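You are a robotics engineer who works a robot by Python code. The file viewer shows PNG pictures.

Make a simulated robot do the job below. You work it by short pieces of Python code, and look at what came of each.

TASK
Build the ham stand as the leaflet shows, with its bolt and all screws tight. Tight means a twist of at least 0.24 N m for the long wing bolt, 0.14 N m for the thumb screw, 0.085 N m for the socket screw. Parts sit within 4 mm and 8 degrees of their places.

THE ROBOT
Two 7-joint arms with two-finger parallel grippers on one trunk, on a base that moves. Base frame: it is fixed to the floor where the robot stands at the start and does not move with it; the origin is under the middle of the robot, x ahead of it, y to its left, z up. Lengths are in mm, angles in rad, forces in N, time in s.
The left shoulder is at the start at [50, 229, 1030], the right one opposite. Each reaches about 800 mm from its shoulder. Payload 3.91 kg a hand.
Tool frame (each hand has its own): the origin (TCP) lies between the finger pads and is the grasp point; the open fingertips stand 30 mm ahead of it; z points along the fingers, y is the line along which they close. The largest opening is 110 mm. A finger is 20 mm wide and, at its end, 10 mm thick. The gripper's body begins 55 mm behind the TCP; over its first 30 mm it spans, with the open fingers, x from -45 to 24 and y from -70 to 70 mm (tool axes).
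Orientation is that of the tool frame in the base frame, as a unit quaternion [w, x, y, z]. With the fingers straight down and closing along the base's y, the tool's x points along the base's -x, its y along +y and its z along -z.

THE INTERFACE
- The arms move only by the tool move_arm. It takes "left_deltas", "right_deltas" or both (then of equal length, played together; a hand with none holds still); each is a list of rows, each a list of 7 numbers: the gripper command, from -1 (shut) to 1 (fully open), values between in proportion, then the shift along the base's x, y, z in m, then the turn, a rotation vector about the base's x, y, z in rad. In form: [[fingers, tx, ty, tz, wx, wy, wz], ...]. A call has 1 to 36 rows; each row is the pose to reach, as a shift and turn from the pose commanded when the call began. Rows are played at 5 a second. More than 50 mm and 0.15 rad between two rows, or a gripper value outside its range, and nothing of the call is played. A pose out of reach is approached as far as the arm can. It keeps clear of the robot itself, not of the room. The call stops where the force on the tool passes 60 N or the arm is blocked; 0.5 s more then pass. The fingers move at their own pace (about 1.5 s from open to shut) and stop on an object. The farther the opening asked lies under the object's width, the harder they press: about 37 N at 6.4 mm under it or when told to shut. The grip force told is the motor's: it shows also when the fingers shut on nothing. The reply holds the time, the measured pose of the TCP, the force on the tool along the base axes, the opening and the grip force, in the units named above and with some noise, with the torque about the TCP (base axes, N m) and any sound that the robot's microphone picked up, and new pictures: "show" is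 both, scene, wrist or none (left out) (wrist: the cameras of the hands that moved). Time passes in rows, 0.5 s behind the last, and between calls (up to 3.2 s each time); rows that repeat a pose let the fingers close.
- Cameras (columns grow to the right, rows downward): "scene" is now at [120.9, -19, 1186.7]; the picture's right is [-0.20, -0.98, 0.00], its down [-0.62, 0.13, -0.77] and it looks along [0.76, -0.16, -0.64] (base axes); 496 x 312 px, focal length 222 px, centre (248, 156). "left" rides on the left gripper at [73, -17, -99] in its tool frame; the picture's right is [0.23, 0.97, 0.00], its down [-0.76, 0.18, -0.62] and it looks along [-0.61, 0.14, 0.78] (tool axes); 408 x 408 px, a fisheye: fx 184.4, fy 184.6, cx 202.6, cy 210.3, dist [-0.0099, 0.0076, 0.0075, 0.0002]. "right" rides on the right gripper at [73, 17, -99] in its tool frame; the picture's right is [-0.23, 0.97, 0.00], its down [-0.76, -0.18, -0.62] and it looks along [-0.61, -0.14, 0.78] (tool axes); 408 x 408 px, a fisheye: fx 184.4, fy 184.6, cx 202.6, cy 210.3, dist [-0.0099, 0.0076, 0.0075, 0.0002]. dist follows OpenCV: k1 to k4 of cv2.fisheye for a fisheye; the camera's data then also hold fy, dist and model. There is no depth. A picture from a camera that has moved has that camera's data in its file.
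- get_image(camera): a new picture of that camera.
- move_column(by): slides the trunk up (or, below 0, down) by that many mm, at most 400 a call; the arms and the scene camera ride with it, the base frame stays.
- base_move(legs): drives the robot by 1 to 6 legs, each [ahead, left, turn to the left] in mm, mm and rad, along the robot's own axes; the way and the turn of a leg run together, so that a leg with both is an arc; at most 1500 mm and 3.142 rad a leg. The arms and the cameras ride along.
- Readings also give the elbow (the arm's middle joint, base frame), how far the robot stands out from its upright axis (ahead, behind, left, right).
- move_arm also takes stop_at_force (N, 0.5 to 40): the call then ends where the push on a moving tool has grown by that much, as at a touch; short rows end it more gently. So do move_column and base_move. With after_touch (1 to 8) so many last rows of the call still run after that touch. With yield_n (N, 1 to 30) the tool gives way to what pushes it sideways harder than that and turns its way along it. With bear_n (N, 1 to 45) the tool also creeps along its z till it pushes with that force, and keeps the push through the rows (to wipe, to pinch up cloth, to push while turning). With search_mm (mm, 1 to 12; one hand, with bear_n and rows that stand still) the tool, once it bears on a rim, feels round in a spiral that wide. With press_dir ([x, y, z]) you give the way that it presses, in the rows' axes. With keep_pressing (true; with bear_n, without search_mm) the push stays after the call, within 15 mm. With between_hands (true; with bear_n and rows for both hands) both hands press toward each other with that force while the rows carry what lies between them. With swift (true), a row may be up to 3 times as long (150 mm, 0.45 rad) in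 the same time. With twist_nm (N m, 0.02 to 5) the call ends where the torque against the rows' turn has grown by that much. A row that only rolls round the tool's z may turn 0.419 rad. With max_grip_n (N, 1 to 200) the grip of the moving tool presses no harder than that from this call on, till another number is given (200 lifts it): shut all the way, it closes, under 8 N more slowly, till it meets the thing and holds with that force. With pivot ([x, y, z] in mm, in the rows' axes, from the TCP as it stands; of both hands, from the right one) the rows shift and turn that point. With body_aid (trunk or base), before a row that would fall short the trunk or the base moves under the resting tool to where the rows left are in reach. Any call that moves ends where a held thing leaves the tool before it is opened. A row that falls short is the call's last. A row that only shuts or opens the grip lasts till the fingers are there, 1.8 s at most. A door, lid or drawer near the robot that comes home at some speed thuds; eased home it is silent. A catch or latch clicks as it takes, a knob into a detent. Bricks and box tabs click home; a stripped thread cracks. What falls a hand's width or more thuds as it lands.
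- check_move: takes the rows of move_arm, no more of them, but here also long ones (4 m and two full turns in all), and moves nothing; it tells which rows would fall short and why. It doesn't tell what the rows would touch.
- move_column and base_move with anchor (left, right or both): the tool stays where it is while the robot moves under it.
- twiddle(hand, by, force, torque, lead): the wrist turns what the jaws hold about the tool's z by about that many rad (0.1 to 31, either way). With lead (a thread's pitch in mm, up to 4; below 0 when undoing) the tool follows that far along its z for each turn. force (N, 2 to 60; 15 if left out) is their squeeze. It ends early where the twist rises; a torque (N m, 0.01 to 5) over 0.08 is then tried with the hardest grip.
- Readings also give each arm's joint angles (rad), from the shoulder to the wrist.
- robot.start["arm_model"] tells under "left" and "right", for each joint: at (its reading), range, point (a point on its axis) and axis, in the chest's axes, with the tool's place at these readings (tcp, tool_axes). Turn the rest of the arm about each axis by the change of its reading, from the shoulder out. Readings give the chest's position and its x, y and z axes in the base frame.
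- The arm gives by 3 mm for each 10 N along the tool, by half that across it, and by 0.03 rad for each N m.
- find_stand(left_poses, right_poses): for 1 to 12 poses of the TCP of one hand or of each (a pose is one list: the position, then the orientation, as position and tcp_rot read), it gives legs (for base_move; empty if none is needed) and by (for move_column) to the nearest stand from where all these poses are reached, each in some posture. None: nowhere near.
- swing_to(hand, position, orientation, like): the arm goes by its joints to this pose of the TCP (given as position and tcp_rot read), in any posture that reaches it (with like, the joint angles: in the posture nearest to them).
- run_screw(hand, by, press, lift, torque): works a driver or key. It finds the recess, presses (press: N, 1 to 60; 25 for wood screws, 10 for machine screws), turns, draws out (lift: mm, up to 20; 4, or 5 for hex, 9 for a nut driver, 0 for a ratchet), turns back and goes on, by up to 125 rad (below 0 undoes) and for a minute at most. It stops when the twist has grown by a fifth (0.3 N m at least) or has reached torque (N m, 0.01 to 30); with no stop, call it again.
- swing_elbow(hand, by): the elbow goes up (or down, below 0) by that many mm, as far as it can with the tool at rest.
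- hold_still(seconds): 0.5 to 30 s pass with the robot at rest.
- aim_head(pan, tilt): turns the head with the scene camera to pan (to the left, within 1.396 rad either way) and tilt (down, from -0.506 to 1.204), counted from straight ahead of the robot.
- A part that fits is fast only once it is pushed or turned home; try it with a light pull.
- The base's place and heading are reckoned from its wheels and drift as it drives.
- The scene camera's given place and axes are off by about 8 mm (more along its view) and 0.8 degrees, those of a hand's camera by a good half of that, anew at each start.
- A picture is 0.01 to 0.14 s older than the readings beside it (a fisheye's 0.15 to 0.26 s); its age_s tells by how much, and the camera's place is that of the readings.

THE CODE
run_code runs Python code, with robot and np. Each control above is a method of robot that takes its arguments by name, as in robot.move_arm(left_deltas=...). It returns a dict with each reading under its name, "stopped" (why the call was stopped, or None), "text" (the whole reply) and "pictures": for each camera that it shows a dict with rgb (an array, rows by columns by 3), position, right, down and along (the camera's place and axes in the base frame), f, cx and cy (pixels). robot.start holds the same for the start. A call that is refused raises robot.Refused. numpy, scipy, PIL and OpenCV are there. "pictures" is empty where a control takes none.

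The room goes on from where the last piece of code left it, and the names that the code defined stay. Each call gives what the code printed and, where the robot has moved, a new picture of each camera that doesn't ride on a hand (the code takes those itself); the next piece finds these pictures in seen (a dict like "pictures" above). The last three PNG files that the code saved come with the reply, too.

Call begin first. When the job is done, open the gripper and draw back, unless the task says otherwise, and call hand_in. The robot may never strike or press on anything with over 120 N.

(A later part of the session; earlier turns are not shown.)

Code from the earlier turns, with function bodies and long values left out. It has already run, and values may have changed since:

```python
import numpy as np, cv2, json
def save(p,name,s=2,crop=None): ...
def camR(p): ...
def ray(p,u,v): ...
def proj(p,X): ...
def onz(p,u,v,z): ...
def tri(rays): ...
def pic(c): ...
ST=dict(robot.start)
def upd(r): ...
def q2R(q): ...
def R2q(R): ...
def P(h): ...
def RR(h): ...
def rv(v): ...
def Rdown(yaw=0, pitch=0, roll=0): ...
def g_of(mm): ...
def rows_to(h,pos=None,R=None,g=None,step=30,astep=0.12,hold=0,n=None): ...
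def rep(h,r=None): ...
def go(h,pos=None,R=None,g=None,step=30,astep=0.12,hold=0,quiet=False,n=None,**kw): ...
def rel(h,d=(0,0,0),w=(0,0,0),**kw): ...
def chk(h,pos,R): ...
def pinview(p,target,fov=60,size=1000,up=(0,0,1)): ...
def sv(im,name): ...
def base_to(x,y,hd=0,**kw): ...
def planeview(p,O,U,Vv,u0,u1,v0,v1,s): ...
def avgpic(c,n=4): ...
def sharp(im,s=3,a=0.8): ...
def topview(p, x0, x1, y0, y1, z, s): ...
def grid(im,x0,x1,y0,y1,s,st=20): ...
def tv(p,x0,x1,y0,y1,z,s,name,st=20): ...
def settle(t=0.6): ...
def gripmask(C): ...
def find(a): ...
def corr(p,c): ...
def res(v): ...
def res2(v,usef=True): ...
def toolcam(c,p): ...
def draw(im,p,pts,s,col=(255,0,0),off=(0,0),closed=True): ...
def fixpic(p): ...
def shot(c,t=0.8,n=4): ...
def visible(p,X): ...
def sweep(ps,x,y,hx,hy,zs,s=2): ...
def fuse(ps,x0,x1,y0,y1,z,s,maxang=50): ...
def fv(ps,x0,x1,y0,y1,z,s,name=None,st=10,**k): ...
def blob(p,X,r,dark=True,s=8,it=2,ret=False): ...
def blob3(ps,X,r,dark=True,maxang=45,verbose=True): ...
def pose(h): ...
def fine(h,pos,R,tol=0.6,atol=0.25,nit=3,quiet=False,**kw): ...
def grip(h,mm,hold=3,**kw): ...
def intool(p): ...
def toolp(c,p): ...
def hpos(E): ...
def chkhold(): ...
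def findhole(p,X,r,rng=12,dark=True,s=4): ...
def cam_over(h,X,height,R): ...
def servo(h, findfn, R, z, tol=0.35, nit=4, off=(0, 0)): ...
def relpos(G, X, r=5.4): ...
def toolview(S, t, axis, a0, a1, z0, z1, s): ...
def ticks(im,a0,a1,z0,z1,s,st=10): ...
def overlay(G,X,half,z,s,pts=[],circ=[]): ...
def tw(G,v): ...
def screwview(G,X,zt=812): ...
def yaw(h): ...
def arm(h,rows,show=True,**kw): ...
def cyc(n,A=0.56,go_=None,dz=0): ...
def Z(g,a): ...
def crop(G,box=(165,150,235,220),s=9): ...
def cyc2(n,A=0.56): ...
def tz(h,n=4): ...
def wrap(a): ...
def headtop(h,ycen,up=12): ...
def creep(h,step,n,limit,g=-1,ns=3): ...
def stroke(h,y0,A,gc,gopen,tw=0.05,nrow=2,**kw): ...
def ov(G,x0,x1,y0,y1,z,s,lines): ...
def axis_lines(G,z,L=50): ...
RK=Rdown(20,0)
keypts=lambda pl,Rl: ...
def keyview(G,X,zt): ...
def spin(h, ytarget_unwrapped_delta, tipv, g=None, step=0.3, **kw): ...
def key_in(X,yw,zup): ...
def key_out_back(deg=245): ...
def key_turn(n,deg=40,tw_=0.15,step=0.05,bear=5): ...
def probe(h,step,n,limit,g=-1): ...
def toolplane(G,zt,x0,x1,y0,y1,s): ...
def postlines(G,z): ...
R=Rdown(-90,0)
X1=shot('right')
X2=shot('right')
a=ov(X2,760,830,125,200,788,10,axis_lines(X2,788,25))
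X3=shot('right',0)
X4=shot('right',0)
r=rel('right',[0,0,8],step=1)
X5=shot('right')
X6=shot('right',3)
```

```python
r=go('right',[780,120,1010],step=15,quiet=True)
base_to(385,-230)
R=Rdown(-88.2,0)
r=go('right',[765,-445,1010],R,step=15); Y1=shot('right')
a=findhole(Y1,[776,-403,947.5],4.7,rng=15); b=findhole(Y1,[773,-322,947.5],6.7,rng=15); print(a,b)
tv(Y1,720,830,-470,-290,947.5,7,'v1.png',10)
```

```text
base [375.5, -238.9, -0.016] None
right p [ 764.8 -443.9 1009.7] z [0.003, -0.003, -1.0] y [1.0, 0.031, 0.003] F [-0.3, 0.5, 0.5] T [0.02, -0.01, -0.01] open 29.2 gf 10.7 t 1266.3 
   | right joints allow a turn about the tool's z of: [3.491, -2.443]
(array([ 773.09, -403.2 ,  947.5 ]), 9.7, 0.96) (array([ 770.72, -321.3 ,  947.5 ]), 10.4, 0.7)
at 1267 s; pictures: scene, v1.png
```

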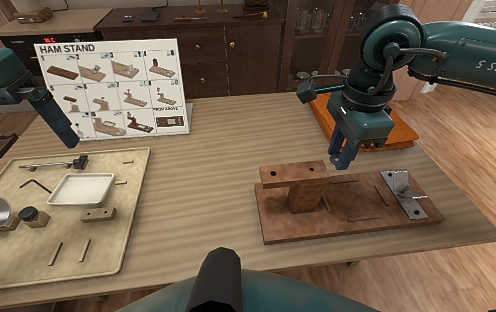

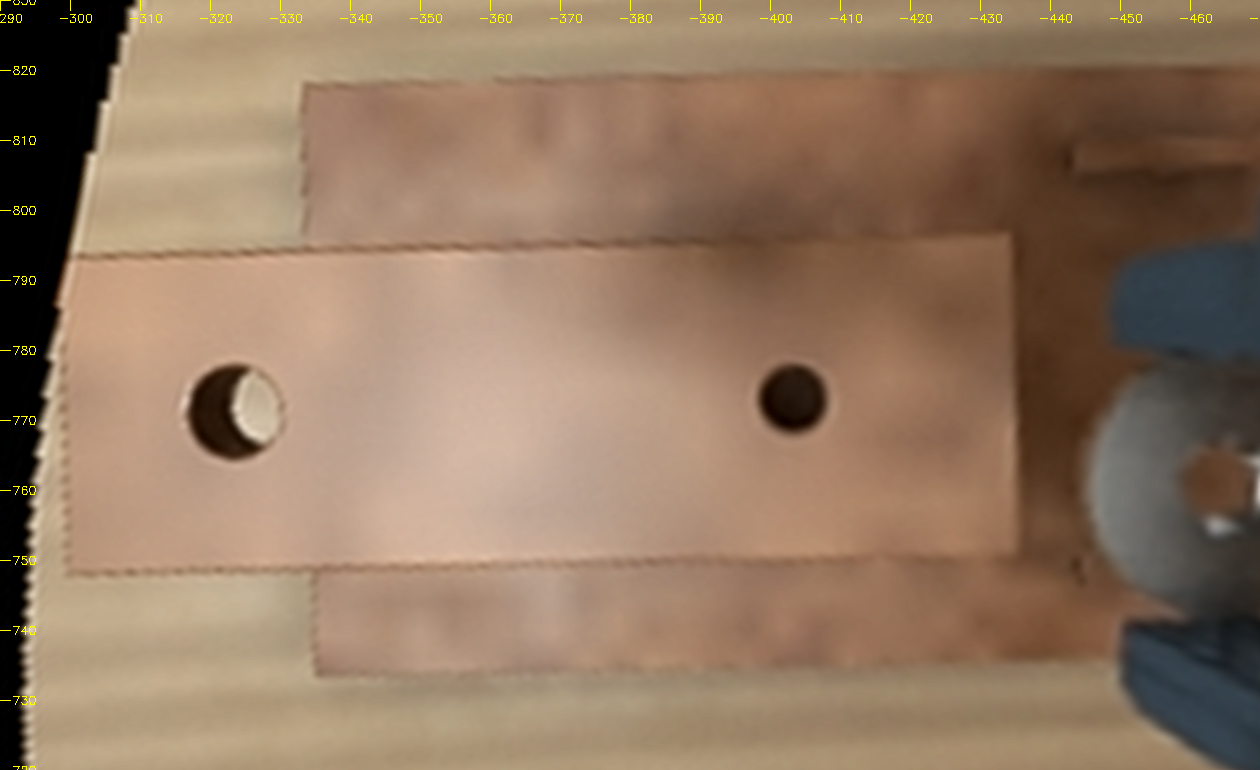

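```python
WO=np.array([-0.6,0.5,30]); tp=np.array([773.1,-403.2,947.5])-R@WO
r=go('right',[tp[0],tp[1],1000],R,step=15,quiet=True)
r=fine('right',[tp[0],tp[1],982],R,tol=0.6,nit=2,step=6); Y2=shot('right')
c=tw(Y2,WO); print(c)
def ov2(G,x0,x1,y0,y1,z,s,circ):
    return ov(G,x0,x1,y0,y1,z,s,[([np.array(C)+[rad*np.cos(a),rad*np.sin(a),0] for a in np.linspace(0,2*np.pi,40)],col) for C,rad,col in circ])
sv(ov2(Y2,740,805,-445,-300,947.5,10,[([c[0],c[1],947.5],4.7,(0,255,0)),(tw(Y2,[-0.6,0.5,27.5]),15,(255,0,0))]),'v1.png')
```

```text
fine right [ 773.98 -402.13  983.85] err [-1.4  -0.48 -1.85] [-0.21  0.15  0.32] F [0.03, -0.26, -0.16] open 29.2
[ 774.59 -402.56  953.85]
at 1273 s; pictures: scene, v1.png
```

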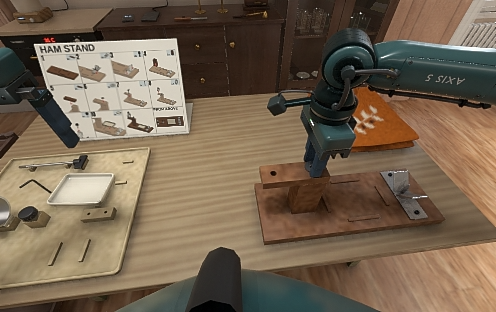

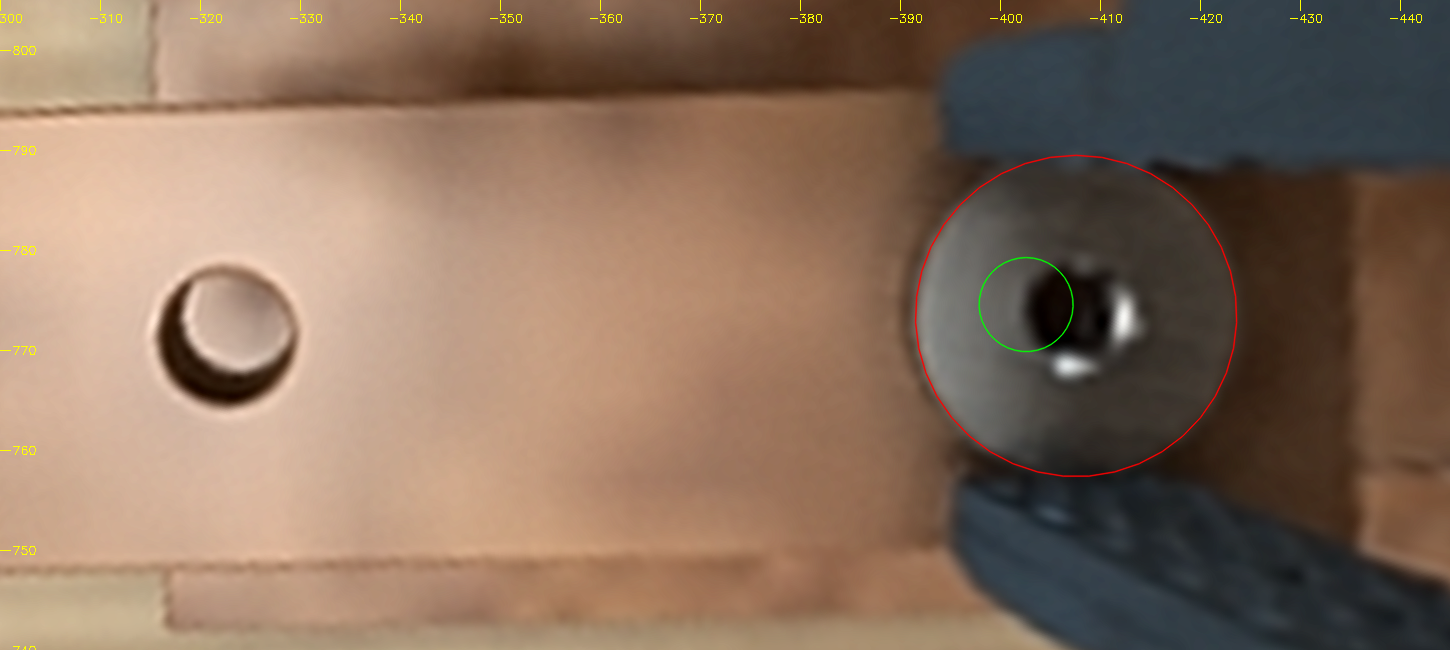

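```python
rel('right',[-1.1,-0.5,-2],quiet=True)
r=rel('right',[0,0,-9],step=0.6,stop_at_force=2.5,quiet=True); Y3=shot('right'); c=tw(Y3,WO); print(c)
sv(ov2(Y3,740,805,-445,-300,947.5,10,[([c[0],c[1],947.5],4.7,(0,255,0)),(tw(Y3,[-0.6,0.5,27.5]),15,(255,0,0))]),'v1.png')
grip('right',36,hold=2)
r=rel('right',[0,0,30],step=6,quiet=True)
tp=cam_over('right',[773.2,-403.2,950],150,R); r=go('right',tp,R,g=g_of(80),quiet=True); Y4=shot('right'); print(Y4['position'])
tv(Y4,740,805,-445,-360,950,12,'v2.png',5)
```

```text
right p [ 773.1 -402.6  978.5] z [0.003, 0.003, -1.0] y [1.0, 0.028, 0.003] F [-0.6, 0.1, -0.1] T [0.0, -0.03, -0.05] open 29.2 gf 10.6 t 1276.0 STOP: stopped in row 9 (right hand): the force on the tool changed by as much as was asked; the commanded pose now lies on the row's line, as far along as the tool got
   | right joints allow a turn about the tool's z of: [3.316, -2.618]
   | stopped in row 9 (right hand): the force on the tool changed by as much as was asked; the commanded pose now lies on the row's line, as far along as the tool got
[ 773.66 -404.06  948.46]
right p [ 773.1 -402.7  978.6] z [0.003, 0.003, -1.0] y [1.0, 0.025, 0.003] F [0.4, -0.2, 0.9] T [-0.03, -0.02, 0.0] open 36.4 gf 0.0 t 1277.5 
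   | right joints allow a turn about the tool's z of: [3.316, -2.618]
[ 771.73 -403.15 1101.59]
at 1281 s; pictures: scene, v1.png, v2.png
```

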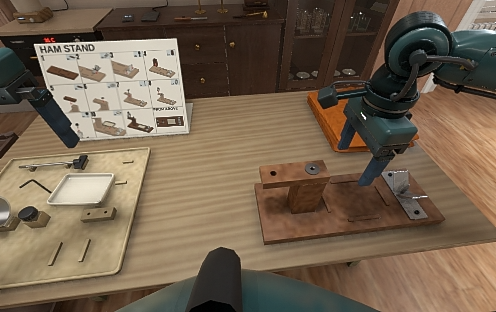

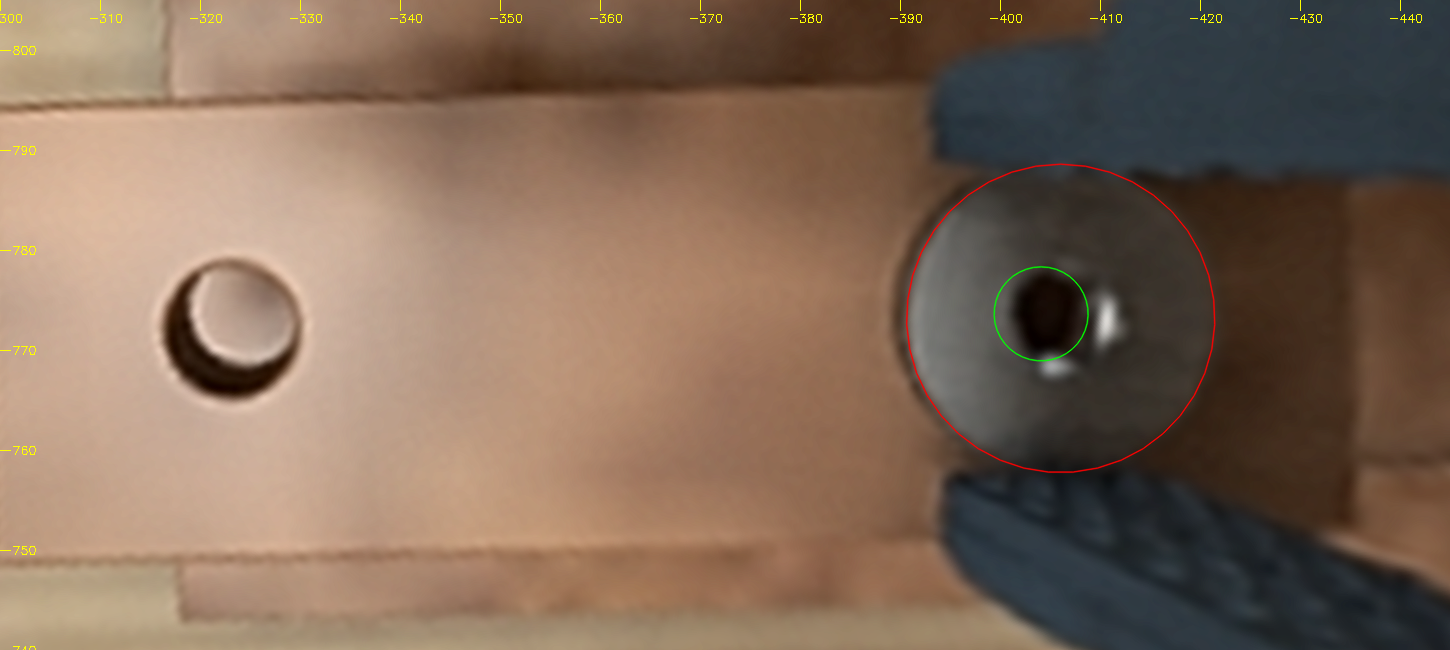

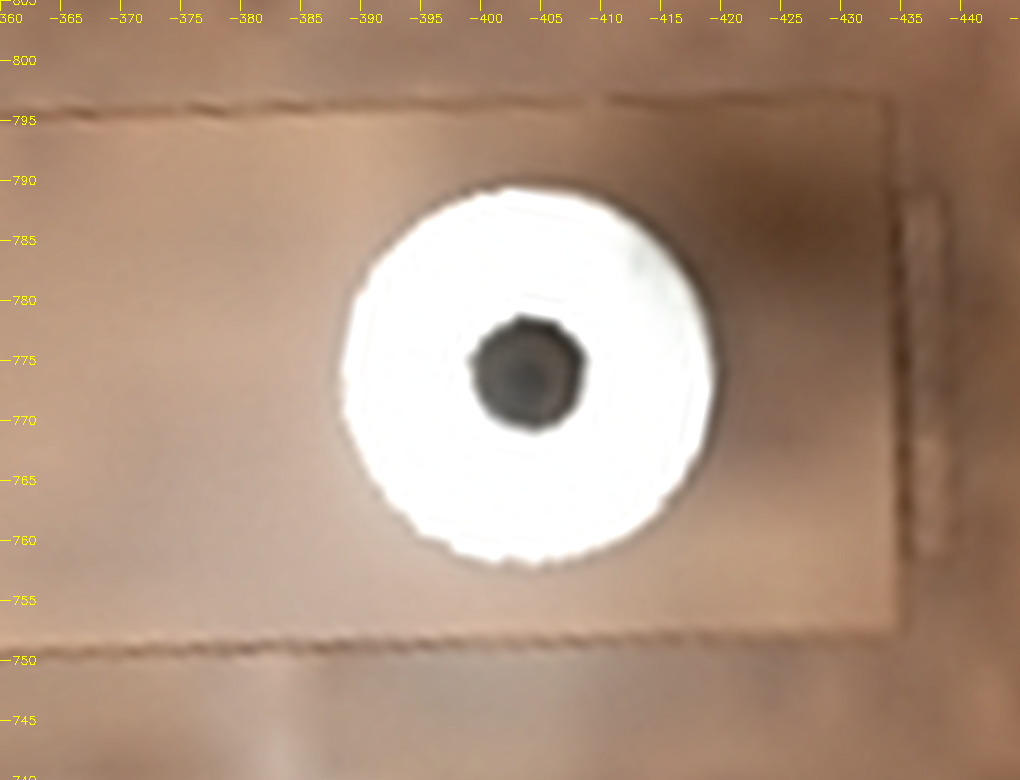

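```python
r=go('right',[740,-480,1120],Rdown(0,0),g=1,quiet=True)
r=upd(robot.aim_head(pan=0.1,tilt=0.8))
base_to(385,100)
R=Rdown(91,0)
r=go('left',[930,380,1000],R,g=g_of(26)); Z1=shot('left')
r=go('left',[990,330,930],R,step=15); Z2=shot('left')
r=go('left',[1010,290,930],R,step=15); Z3=shot('left')
print(sweep([Z1,Z2,Z3],988,235,22,22,np.arange(785,815,0.5)))
sv(np.vstack([grid(sharp(topview(G,945,1030,185,420,797,6),6,0.8),945,1030,185,420,6,10) for G in (Z1,Z2,Z3)]),'v1.png')
```

```text
base [384.6, 94.6, 0.007] None
left p [930.2 380.  999.7] z [0.006, 0.003, -1.0] y [-1.0, -0.02, -0.006] F [-0.2, -0.2, -0.8] T [0.0, -0.03, -0.01] open 26.3 gf 0.0 t 1291.7 
   | left joints allow a turn about the tool's z of: [1.92, -3.84]
left p [989.1 330.9 930.1] z [-0.001, 0.001, -1.0] y [-1.0, -0.017, 0.001] F [0.1, 0.1, -0.9] T [0.01, 0.05, 0.0] open 26.3 gf 0.1 t 1294.2 
   | left joints allow a turn about the tool's z of: [1.92, -4.014]
left p [1011.9  290.4  928.9] z [0.001, 0.001, -1.0] y [-1.0, -0.017, -0.001] F [-0.8, 0.0, 0.2] T [-0.01, 0.01, 0.0] open 26.3 gf 0.0 t 1296.2 
   | left joints allow a turn about the tool's z of: [1.745, -4.014]
(801.5, np.float64(0.953), 3)
at 1297 s; pictures: scene, v1.png
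```

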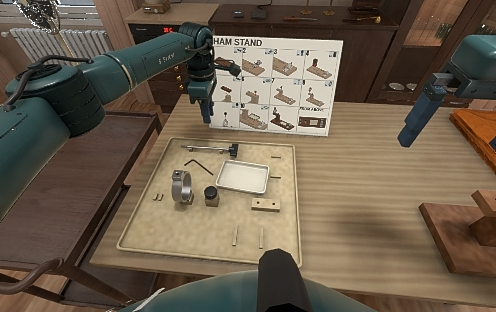

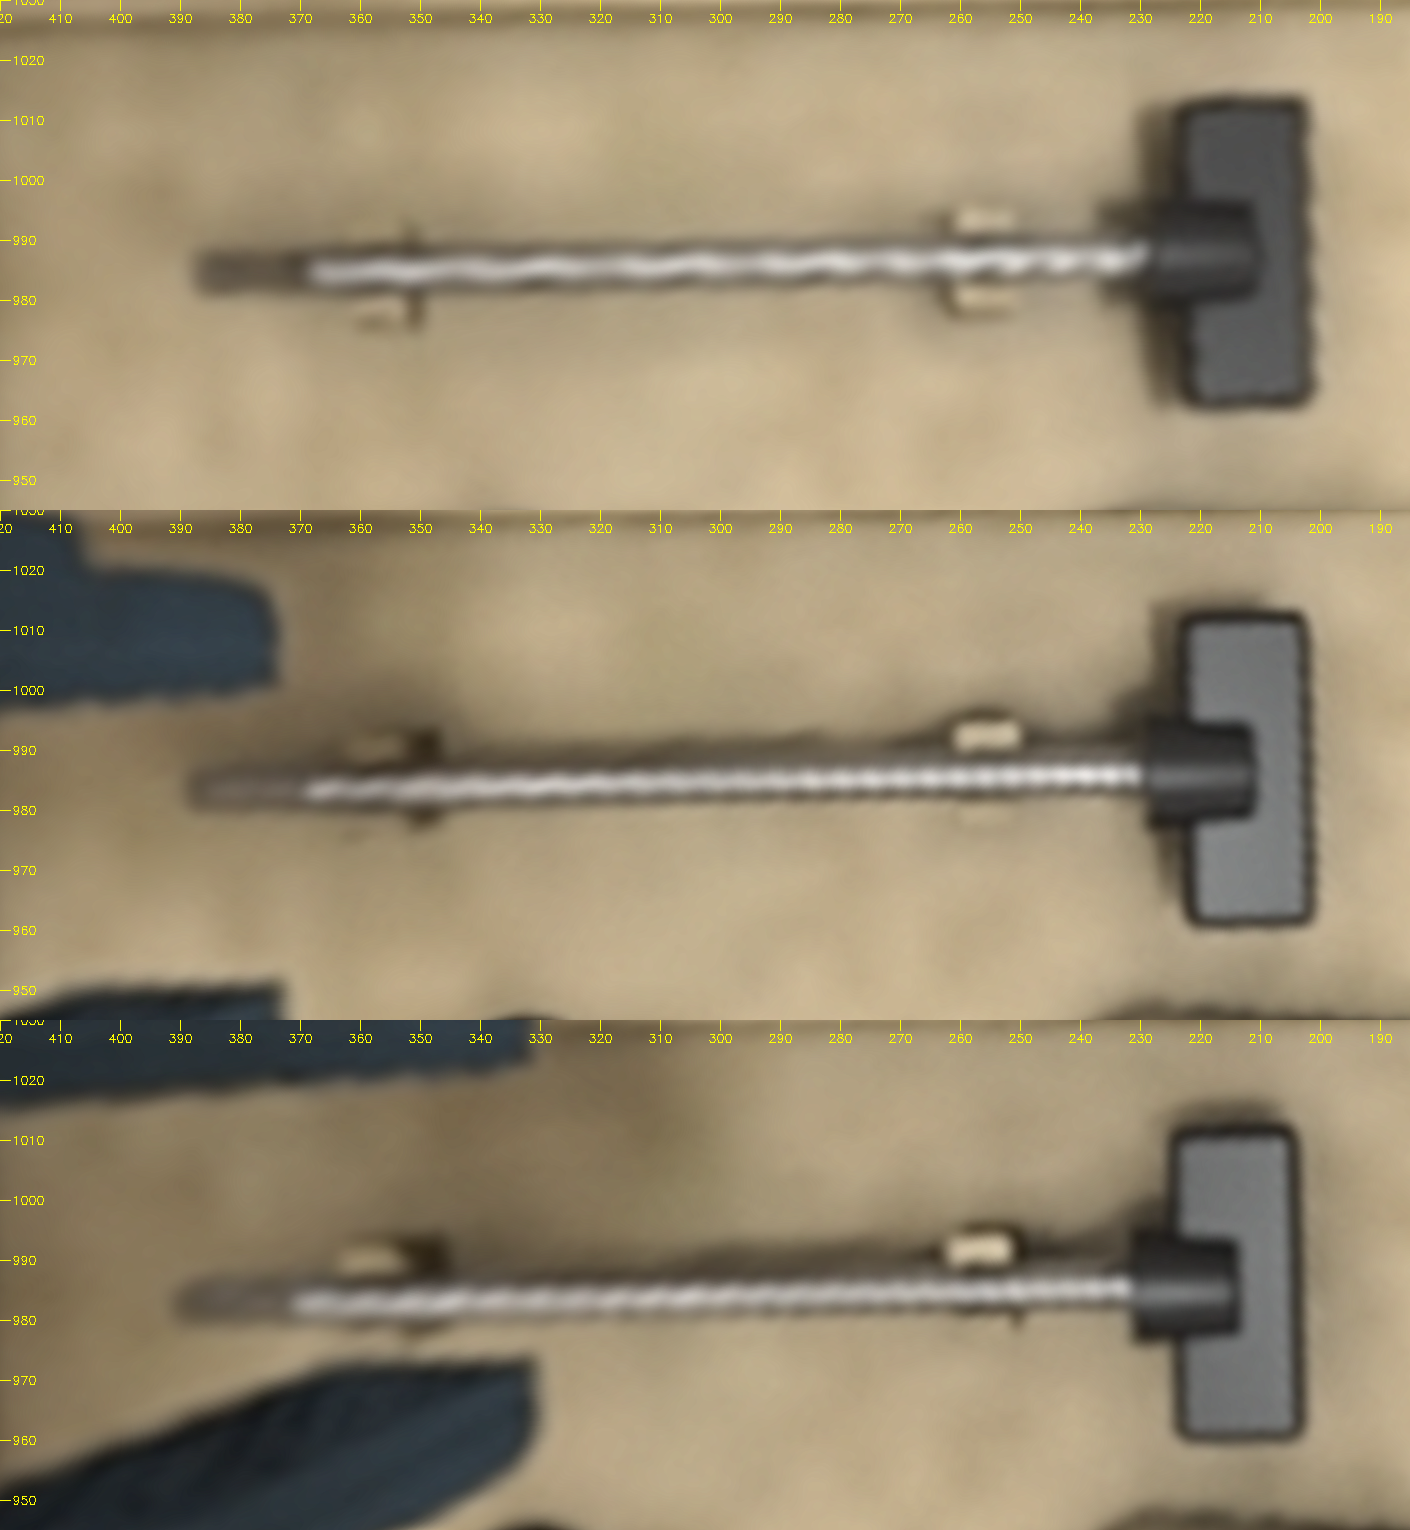

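```python
r=go('left',[985.6,284,870],R,g=g_of(22),step=15,quiet=True)
r=fine('left',[985.6,284,842],R,tol=0.8,nit=2,step=8); Z4=shot('left')
sv(ov(Z4,945,1030,185,350,799,7,axis_lines(Z4,799,90)),'v1.png')
```

```text
fine left [985.64 283.39 841.49] err [-0.04  0.61  0.51] [-0.   -0.01 -0.04] F [-0.04, -0.06, -0.04] open 22.4
at 1302 s; pictures: scene, v1.png
```

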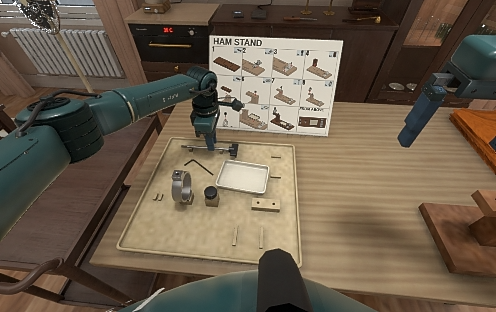

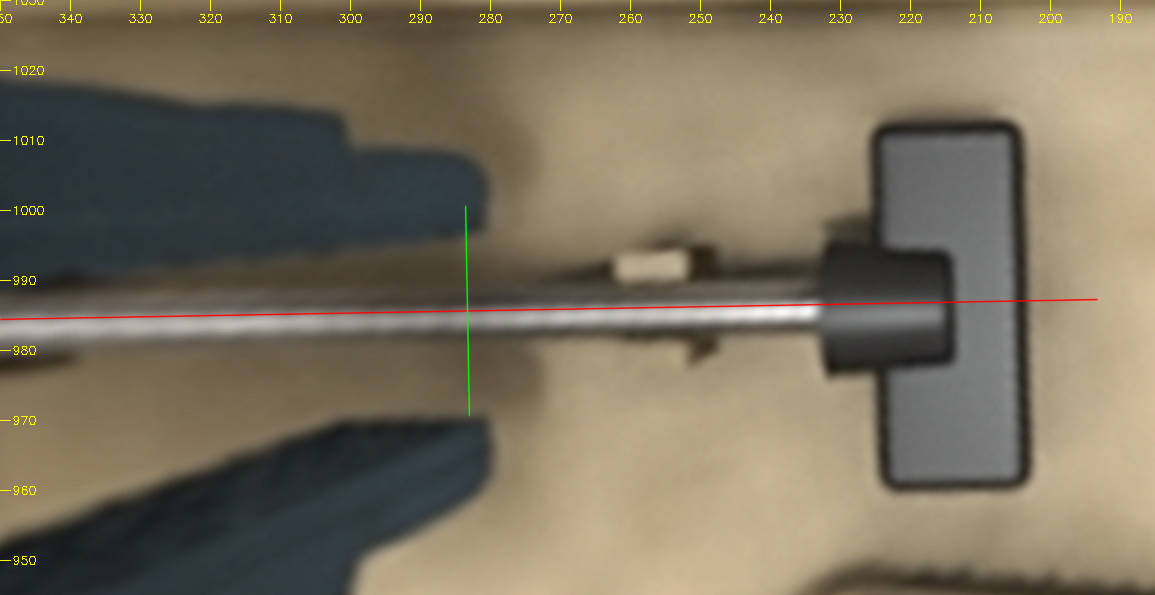

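```python
r=rel('left',[0,0,-22],step=2,stop_at_force=2.5)
grip('left',11,hold=1); grip('left',None); r=settle(); print(r['left_mean force']); Z5=shot('left',0); print(Z5['tcp'])
for i in range(2): r=rel('left',[0,0,2],quiet=True,hold=2); print(P('left'),r['left_mean force'],ST['left_opening'])
r=rel('left',[0,0,26],step=3); Z6=shot('left')
zs=Z5['tcp'][2]-799; print(zs)
sv(np.hstack([toolplane(G,zs,-40,95,-40,40,7) for G in (Z5,Z6)]),'v1.png')
```

```text
left p [984.5 283.7 820.7] z [0.0, -0.0, -1.0] y [-1.0, -0.017, 0.0] F [0.2, 0.7, -0.6] T [0.02, -0.01, -0.03] open 22.4 gf 0.0 t 1304.7 
   | left joints allow a turn about the tool's z of: [1.92, -4.014]
left p [984.5 283.6 820.6] z [0.0, -0.0, -1.0] y [-1.0, -0.017, 0.0] F [-0.3, -0.6, -0.8] T [0.03, -0.01, 0.02] open 11.1 gf 0.0 t 1305.5 
   | left joints allow a turn about the tool's z of: [1.92, -4.014]
left p [984.6 283.8 821.1] z [0.0, -0.0, -1.0] y [-1.0, -0.02, 0.0] F [-0.1, 0.8, -0.3] T [-0.03, 0.02, 0.0] open 6.5 gf 36.9 t 1306.7 
   | left joints allow a turn about the tool's z of: [1.92, -4.014]
[0.26, 0.13, 0.11]
[985.34 283.74 821.22]
[984.7 285.5 821.9] [-0.1, -0.08, -0.24] 6.5
[985.6 283.9 824.2] [0.4, 0.11, -0.7] 6.5
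left p [985.8 283.7 850. ] z [0.0, -0.0, -1.0] y [-1.0, -0.017, 0.0] F [-0.3, -0.2, -0.7] T [0.02, -0.04, 0.0] open 6.5 gf 36.7 t 1310.9 
   | left joints allow a turn about the tool's z of: [1.92, -4.014]
22.219843670343607
at 1312 s; pictures: scene, v1.png
```

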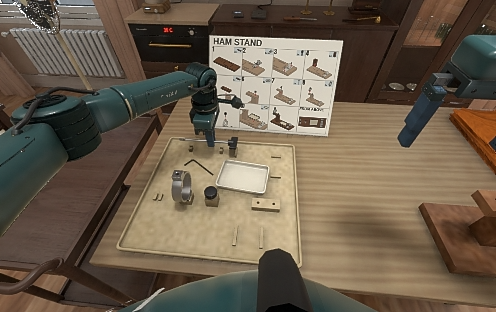

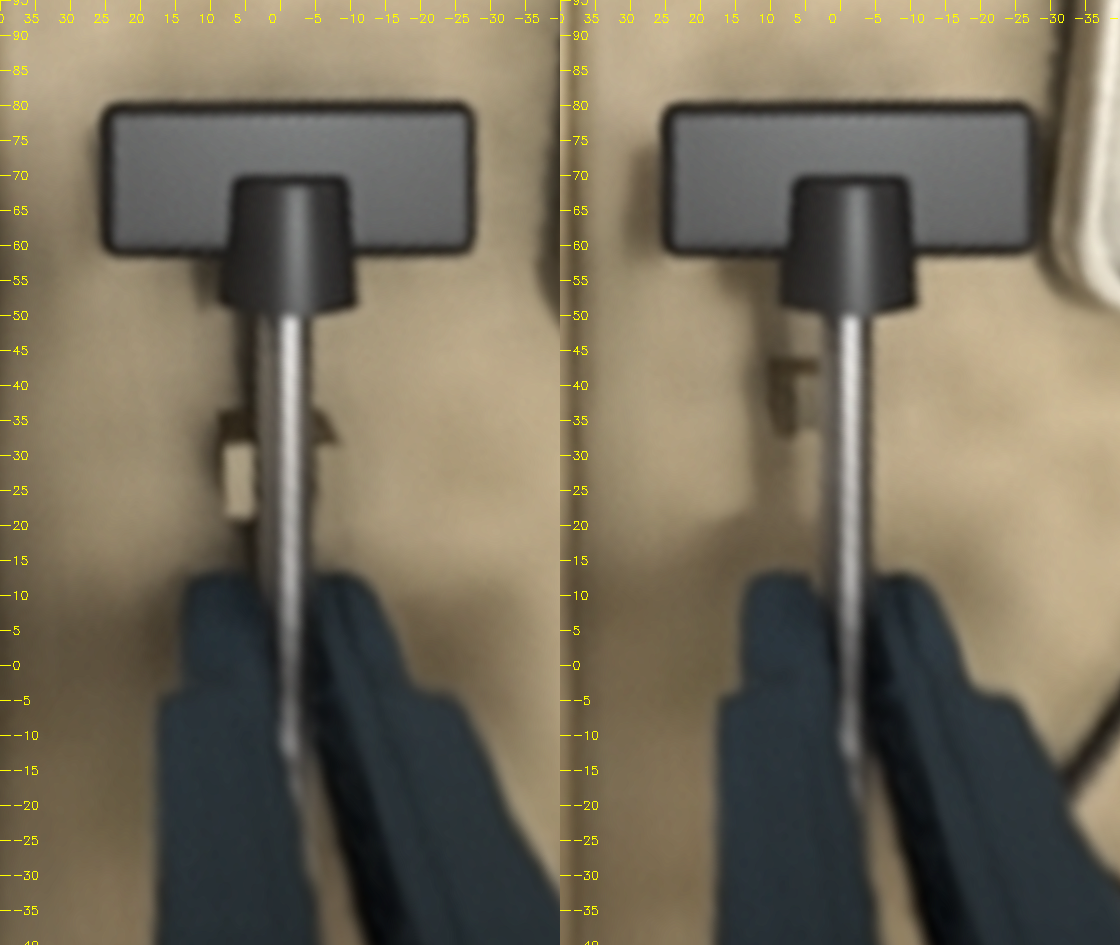

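```python
r=go('left',[960,270,1000],step=15,quiet=True)
r=go('left',[830,210,1030],step=20,quiet=True)
r=upd(robot.aim_head(pan=0.0,tilt=0.7))
base_to(385,-205)
for yw in (-70,-80,-60):
    RU=Rdown(yw,90)@rv([0,0,np.pi]); chk('left',[830,-150,1010],RU)
rep('left'); rep('right')
```

```text
base [383.3, -203.8, 0.005] None
every row is in reach
every row is in reach
every row is in reach
left p [ 829.5  -96.8 1030.3] z [-0.001, 0.001, -1.0] y [-1.0, -0.01, 0.001] F [0.0, -0.8, -0.5] T [0.06, 0.03, -0.03] open 6.5 gf 37.3 t 1320.7 
right p [ 746.4 -441.4 1119.9] z [0.002, -0.004, -1.0] y [-0.012, 1.0, -0.004] F [0.4, 1.0, 0.1] T [0.0, -0.01, -0.01] open 109.8 gf 0.0 t 1320.7
at 1321 s; pictures: scene
```

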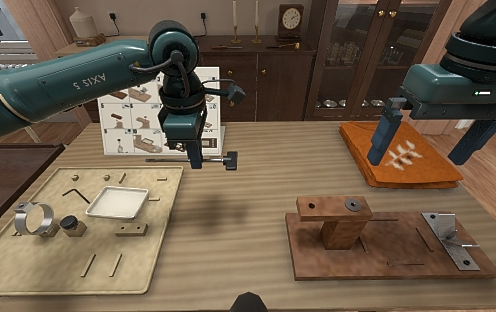

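```python
RU=Rdown(-70,90)@rv([0,0,np.pi])
r=go('left',[825,-170,1020],RU,astep=0.1); print(ST['left_elbow'],ST['left_joint angles'])
r=fine('left',[825,-170,1020],RU,tol=2,atol=0.2,nit=2)
pl,Rl=pose('left'); BT=pl+Rl@np.array([80,0.4,22.2]); print(BT)
r=go('right',[810,-300,1190],RK,g=g_of(30)); N1=shot('right')
r=go('right',[BT[0],BT[1],BT[2]+55],RK,step=15); N2=shot('right')
def boltlines(im,V,pl,Rl):
    f=lambda v:pl+Rl@np.array(v,float)
    draw(im,V,[f([80,26.4,22.2]),f([80,-25.6,22.2]),f([59,-25.6,22.2]),f([59,26.4,22.2])],1); draw(im,V,[f([80,.4,22.2]),f([-108,.4,22.2])],1,closed=False)
out=[]
for G in (N1,N2):
    V=pinview(G,BT+[0,0,-50],55,850); im=V['rgb'].copy(); boltlines(im,V,pl,Rl); out.append(im)
sv(np.hstack(out),'v1.png')
```

```text
left p [ 824.6 -168.5 1020.4] z [0.339, -0.941, 0.0] y [-0.941, -0.339, -0.002] F [0.7, 0.3, -1.8] T [0.02, 0.01, 0.02] open 6.5 gf 37.2 t 1325.1 
   | left joints allow a turn about the tool's z of: [2.094, -6.109]
[566.8, 232.7, 970.0] [0.562, 0.778, -0.817, 2.025, -1.18, 0.374, -0.979]
fine left [ 824.63 -169.13 1020.42] err [ 0.37 -0.87 -0.42] [ 0.08 -0.15  0.15] F [0.09, -0.14, -0.75] open 6.5
[ 832.   -190.04 1100.43]
right p [ 808.1 -303.  1191. ] z [-0.004, -0.003, -1.0] y [-0.337, 0.941, -0.001] F [0.7, 0.0, 0.0] T [0.02, -0.01, 0.0] open 30.3 gf 0.0 t 1327.5 
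   | right joints allow a turn about the tool's z of: [5.76, -0.698]
right p [ 833.7 -186.2 1153.2] z [0.002, -0.002, -1.0] y [-0.344, 0.939, -0.002] F [-0.1, 0.1, 0.1] T [0.0, 0.0, 0.04] open 30.3 gf 0.0 t 1330.5 
   | right joints allow a turn about the tool's z of: [5.76, -0.698]
at 1331 s; pictures: scene, v1.png
```

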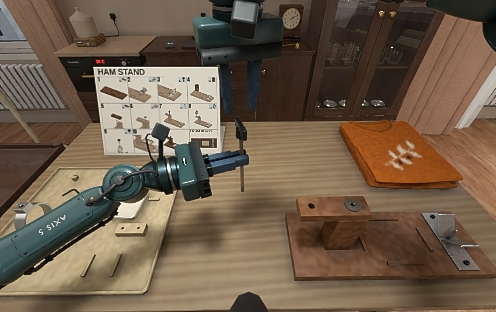

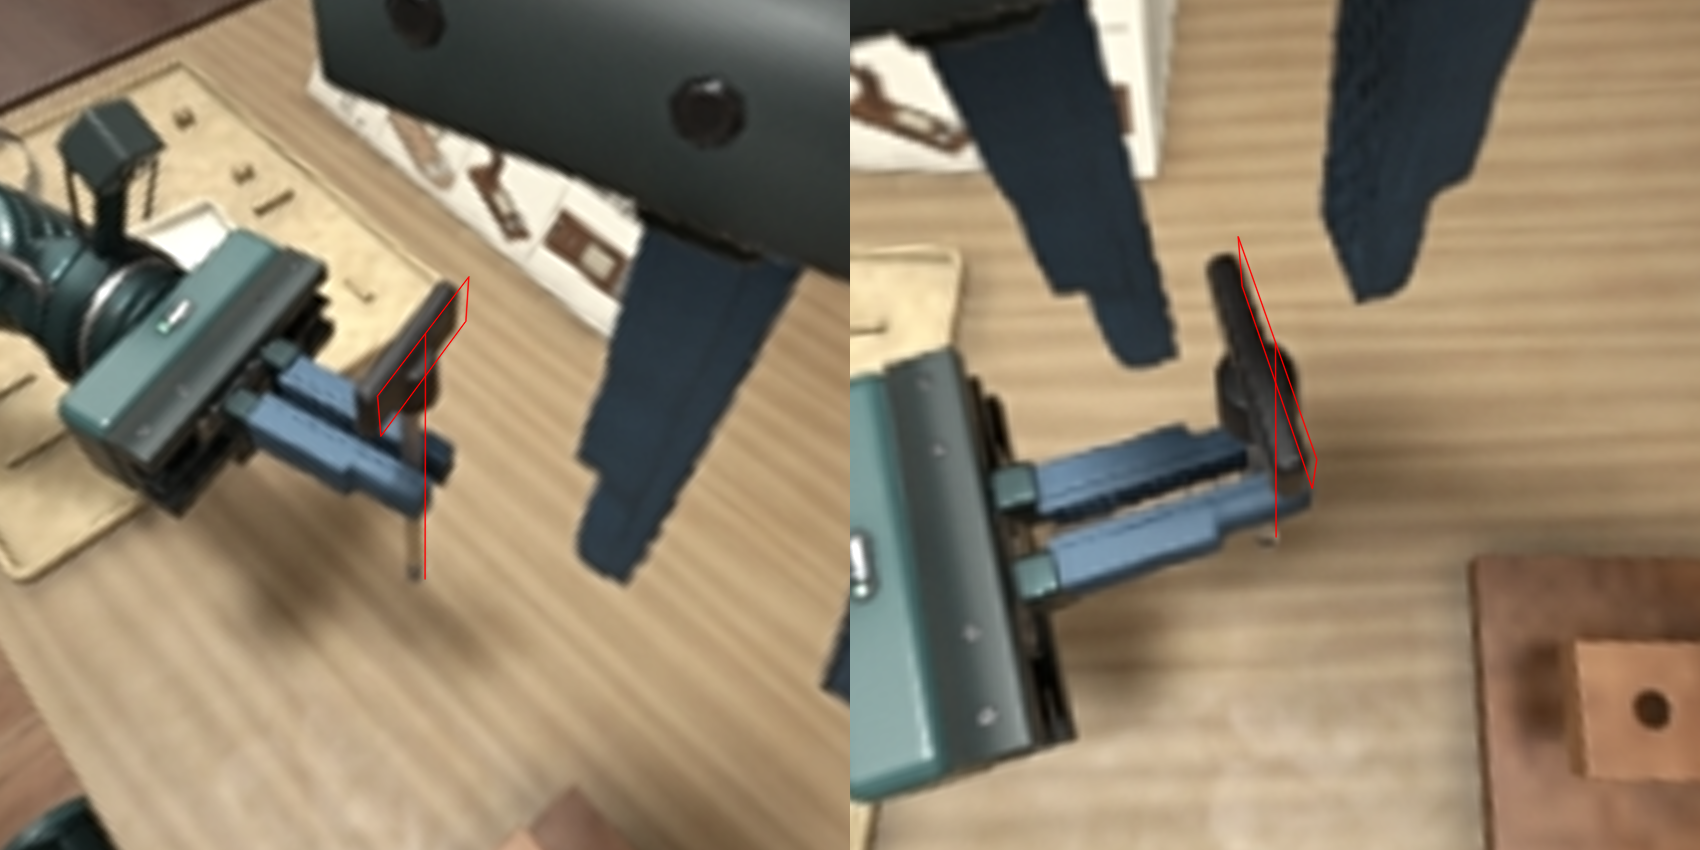

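```python
def boltlines(im,V,pl,Rl,zs=18.7,top=79.5,yc=0.2):
    f=lambda v:pl+Rl@np.array(v,float)
    draw(im,V,[f([top,25+yc,zs]),f([top,-25+yc,zs]),f([top-20,-25+yc,zs]),f([top-20,25+yc,zs])],1); draw(im,V,[f([top,yc,zs]),f([-108,yc,zs])],1,closed=False)
BT=pl+Rl@np.array([79.5,0.2,18.7]); print(BT)
r=go('right',[BT[0],BT[1],BT[2]+36],RK,g=g_of(22),step=6,stop_at_force=3)
r=fine('right',[BT[0],BT[1],BT[2]+36],RK,tol=0.8,nit=2); N3=shot('right'); N4=shot('left',0)
out=[]
for G in (N1,N3,N4):
    V=pinview(G,BT+[0,0,-25],45,600); im=V['rgb'].copy(); boltlines(im,V,pl,Rl); out.append(im)
sv(np.hstack(out),'v1.png')
```

```text
[ 831.   -186.68 1099.93]
right p [ 830.3 -187.8 1136.4] z [-0.005, 0.003, -1.0] y [-0.344, 0.939, 0.005] F [-0.7, 0.3, 0.1] T [0.0, -0.02, 0.0] open 22.2 gf 0.0 t 1332.5 
   | right joints allow a turn about the tool's z of: [5.76, -0.698]
fine right [ 830.38 -186.87 1135.11] err [0.62 0.19 0.83] [0.09 0.32 0.36] F [-0.26, 0.05, 0.08] open 22.2
at 1336 s; pictures: scene, v1.png
```

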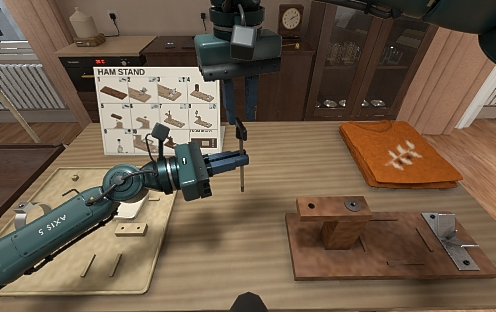

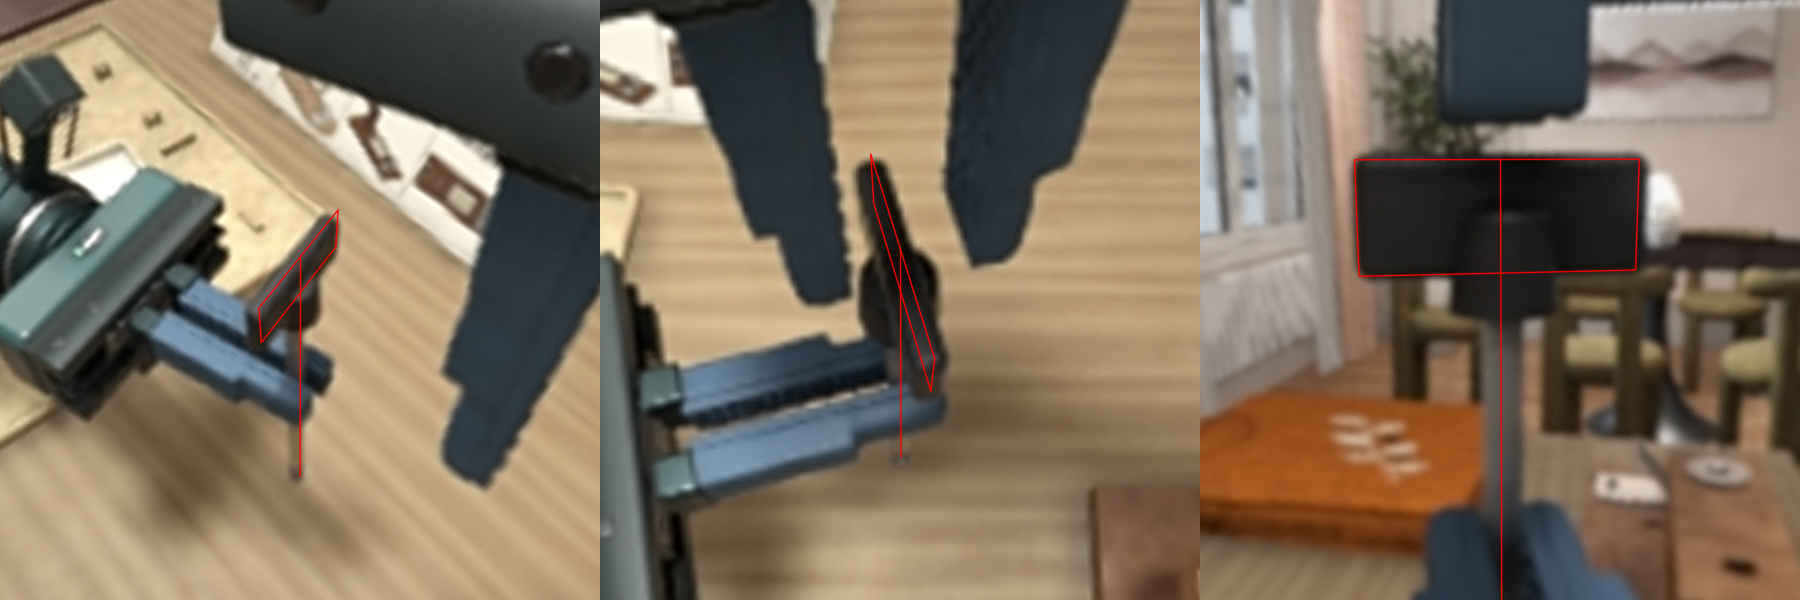

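```python
grip('right',12,hold=1); rel('right',[0.5,0.2,0],quiet=True)
r=rel('right',[0,0,-16],step=0.8,stop_at_force=2); r=settle(); print(pose('right')[0],BT)
rel('right',[0,0,0.6],quiet=True)
grip('right',None); r=settle(); print(r['right_mean force'],r['left_mean force']); N4=shot('left',0); N3=shot('right',0)
sv(np.hstack([pinview(G,BT+[0,0,-15],45,700)['rgb'] for G in (N3,N4)]),'v1.png')
```

```text
right p [ 831.3 -186.6 1135.4] z [0.006, -0.001, -1.0] y [-0.335, 0.942, -0.003] F [0.6, -0.8, 1.0] T [-0.01, -0.01, 0.01] open 12.0 gf 0.1 t 1337.0 
   | right joints allow a turn about the tool's z of: [5.76, -0.698]
right p [ 831.3 -186.9 1119.3] z [0.006, -0.001, -1.0] y [-0.335, 0.942, -0.003] F [-0.5, -0.4, 1.1] T [-0.01, -0.03, 0.0] open 12.0 gf 0.1 t 1341.9 
   | right joints allow a turn about the tool's z of: [5.76, -0.698]
[ 831.12 -187.35 1119.44] [ 831.   -186.68 1099.93]
right p [ 831.1 -186.7 1119.7] z [0.004, -0.001, -1.0] y [-0.335, 0.942, -0.003] F [-0.7, -0.1, -0.5] T [0.02, 0.0, 0.0] open 7.0 gf 37.7 t 1343.9 
   | right joints allow a turn about the tool's z of: [5.76, -0.698]
[-0.37, 0.17, 0.29] [-0.16, -0.38, -0.79]
at 1345 s; pictures: scene, v1.png
```

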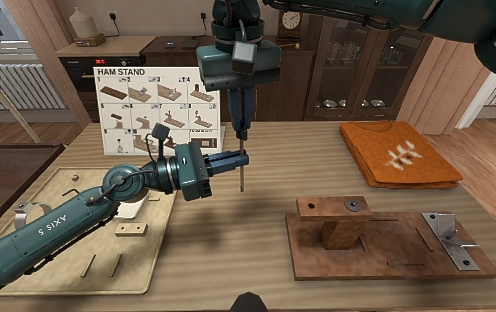

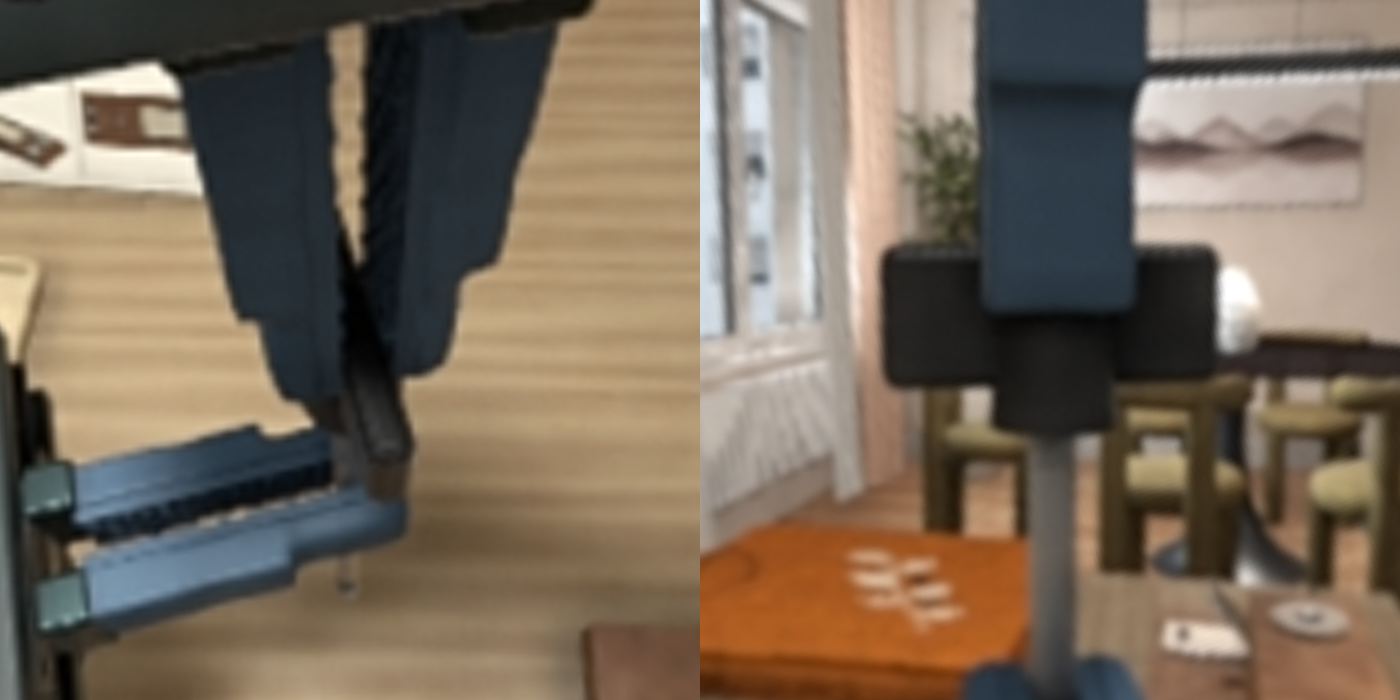

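```python
grip('left',11,hold=2); r=settle(1); print(r['right_mean force'],r['left_mean force'])
grip('left',40,hold=1)
r=rel('left',-60*Rl[:,2],step=10); rep('right')
r=go('left',[790,-30,1080],Rdown(60,20),step=25,astep=0.1,quiet=True)
r=go('left',[760,30,1100],Rdown(0,0),g=1,step=25,astep=0.1)
r=upd(robot.aim_head(pan=-0.1,tilt=0.45))
bx,by,_=ST['robot x, y, heading']
r=go('right',[bx+360,by-40,1340],Rdown(-6,0),step=25,quiet=True); J1=shot('scene'); t1=pose('right'); JR=shot('right',0)
r=go('right',[bx+360,by-40,1340],Rdown(-96,0),quiet=True); J2=shot('scene'); t2=pose('right')
r=go('right',[bx+360,by-40,1340],Rdown(-186,0),quiet=True); J3=shot('scene'); t3=pose('right')
sv(np.hstack([ticks(toolview(J,t,ax,-35,35,-10,225,5.5),-35,35,-10,225,5.5) for J,t,ax in ((J1,t1,[0,-1,0]),(J2,t2,[-1,0,0]),(J3,t3,[0,1,0]))]),'v1.png')
```

```text
left p [ 824.6 -169.  1020.3] z [0.339, -0.941, -0.0] y [-0.941, -0.339, 0.002] F [0.0, -1.1, -0.8] T [-0.01, 0.04, -0.01] open 11.3 gf 0.1 t 1345.5 
   | left joints allow a turn about the tool's z of: [2.094, -6.109]
[0.17, -0.04, -0.37] [0.06, 0.07, 0.17]
left p [ 824.7 -169.  1020.2] z [0.342, -0.94, 0.001] y [-0.94, -0.342, 0.001] F [0.7, 0.6, 0.3] T [-0.03, 0.01, -0.01] open 40.3 gf 0.1 t 1347.7 
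   | left joints allow a turn about the tool's z of: [2.094, -6.109]
left p [ 802.6 -112.6 1018.4] z [0.338, -0.941, 0.0] y [-0.941, -0.338, 0.003] F [0.1, -0.8, 0.3] T [-0.04, 0.02, -0.02] open 40.3 gf 0.1 t 1349.6 
   | left joints allow a turn about the tool's z of: [2.094, -5.934]
right p [ 831.2 -186.8 1119.6] z [0.004, -0.001, -1.0] y [-0.335, 0.942, -0.003] F [-0.2, 0.4, 0.2] T [-0.02, -0.01, -0.03] open 7.0 gf 37.1 t 1349.6 
left p [ 759.7   30.3 1100.5] z [0.002, 0.002, -1.0] y [0.006, 1.0, 0.002] F [-0.1, -0.5, 0.2] T [-0.01, -0.01, -0.01] open 110.0 gf 0.1 t 1356.8 
   | left joints allow a turn about the tool's z of: [0.873, -5.236]
at 1369 s; pictures: scene, v1.png
```

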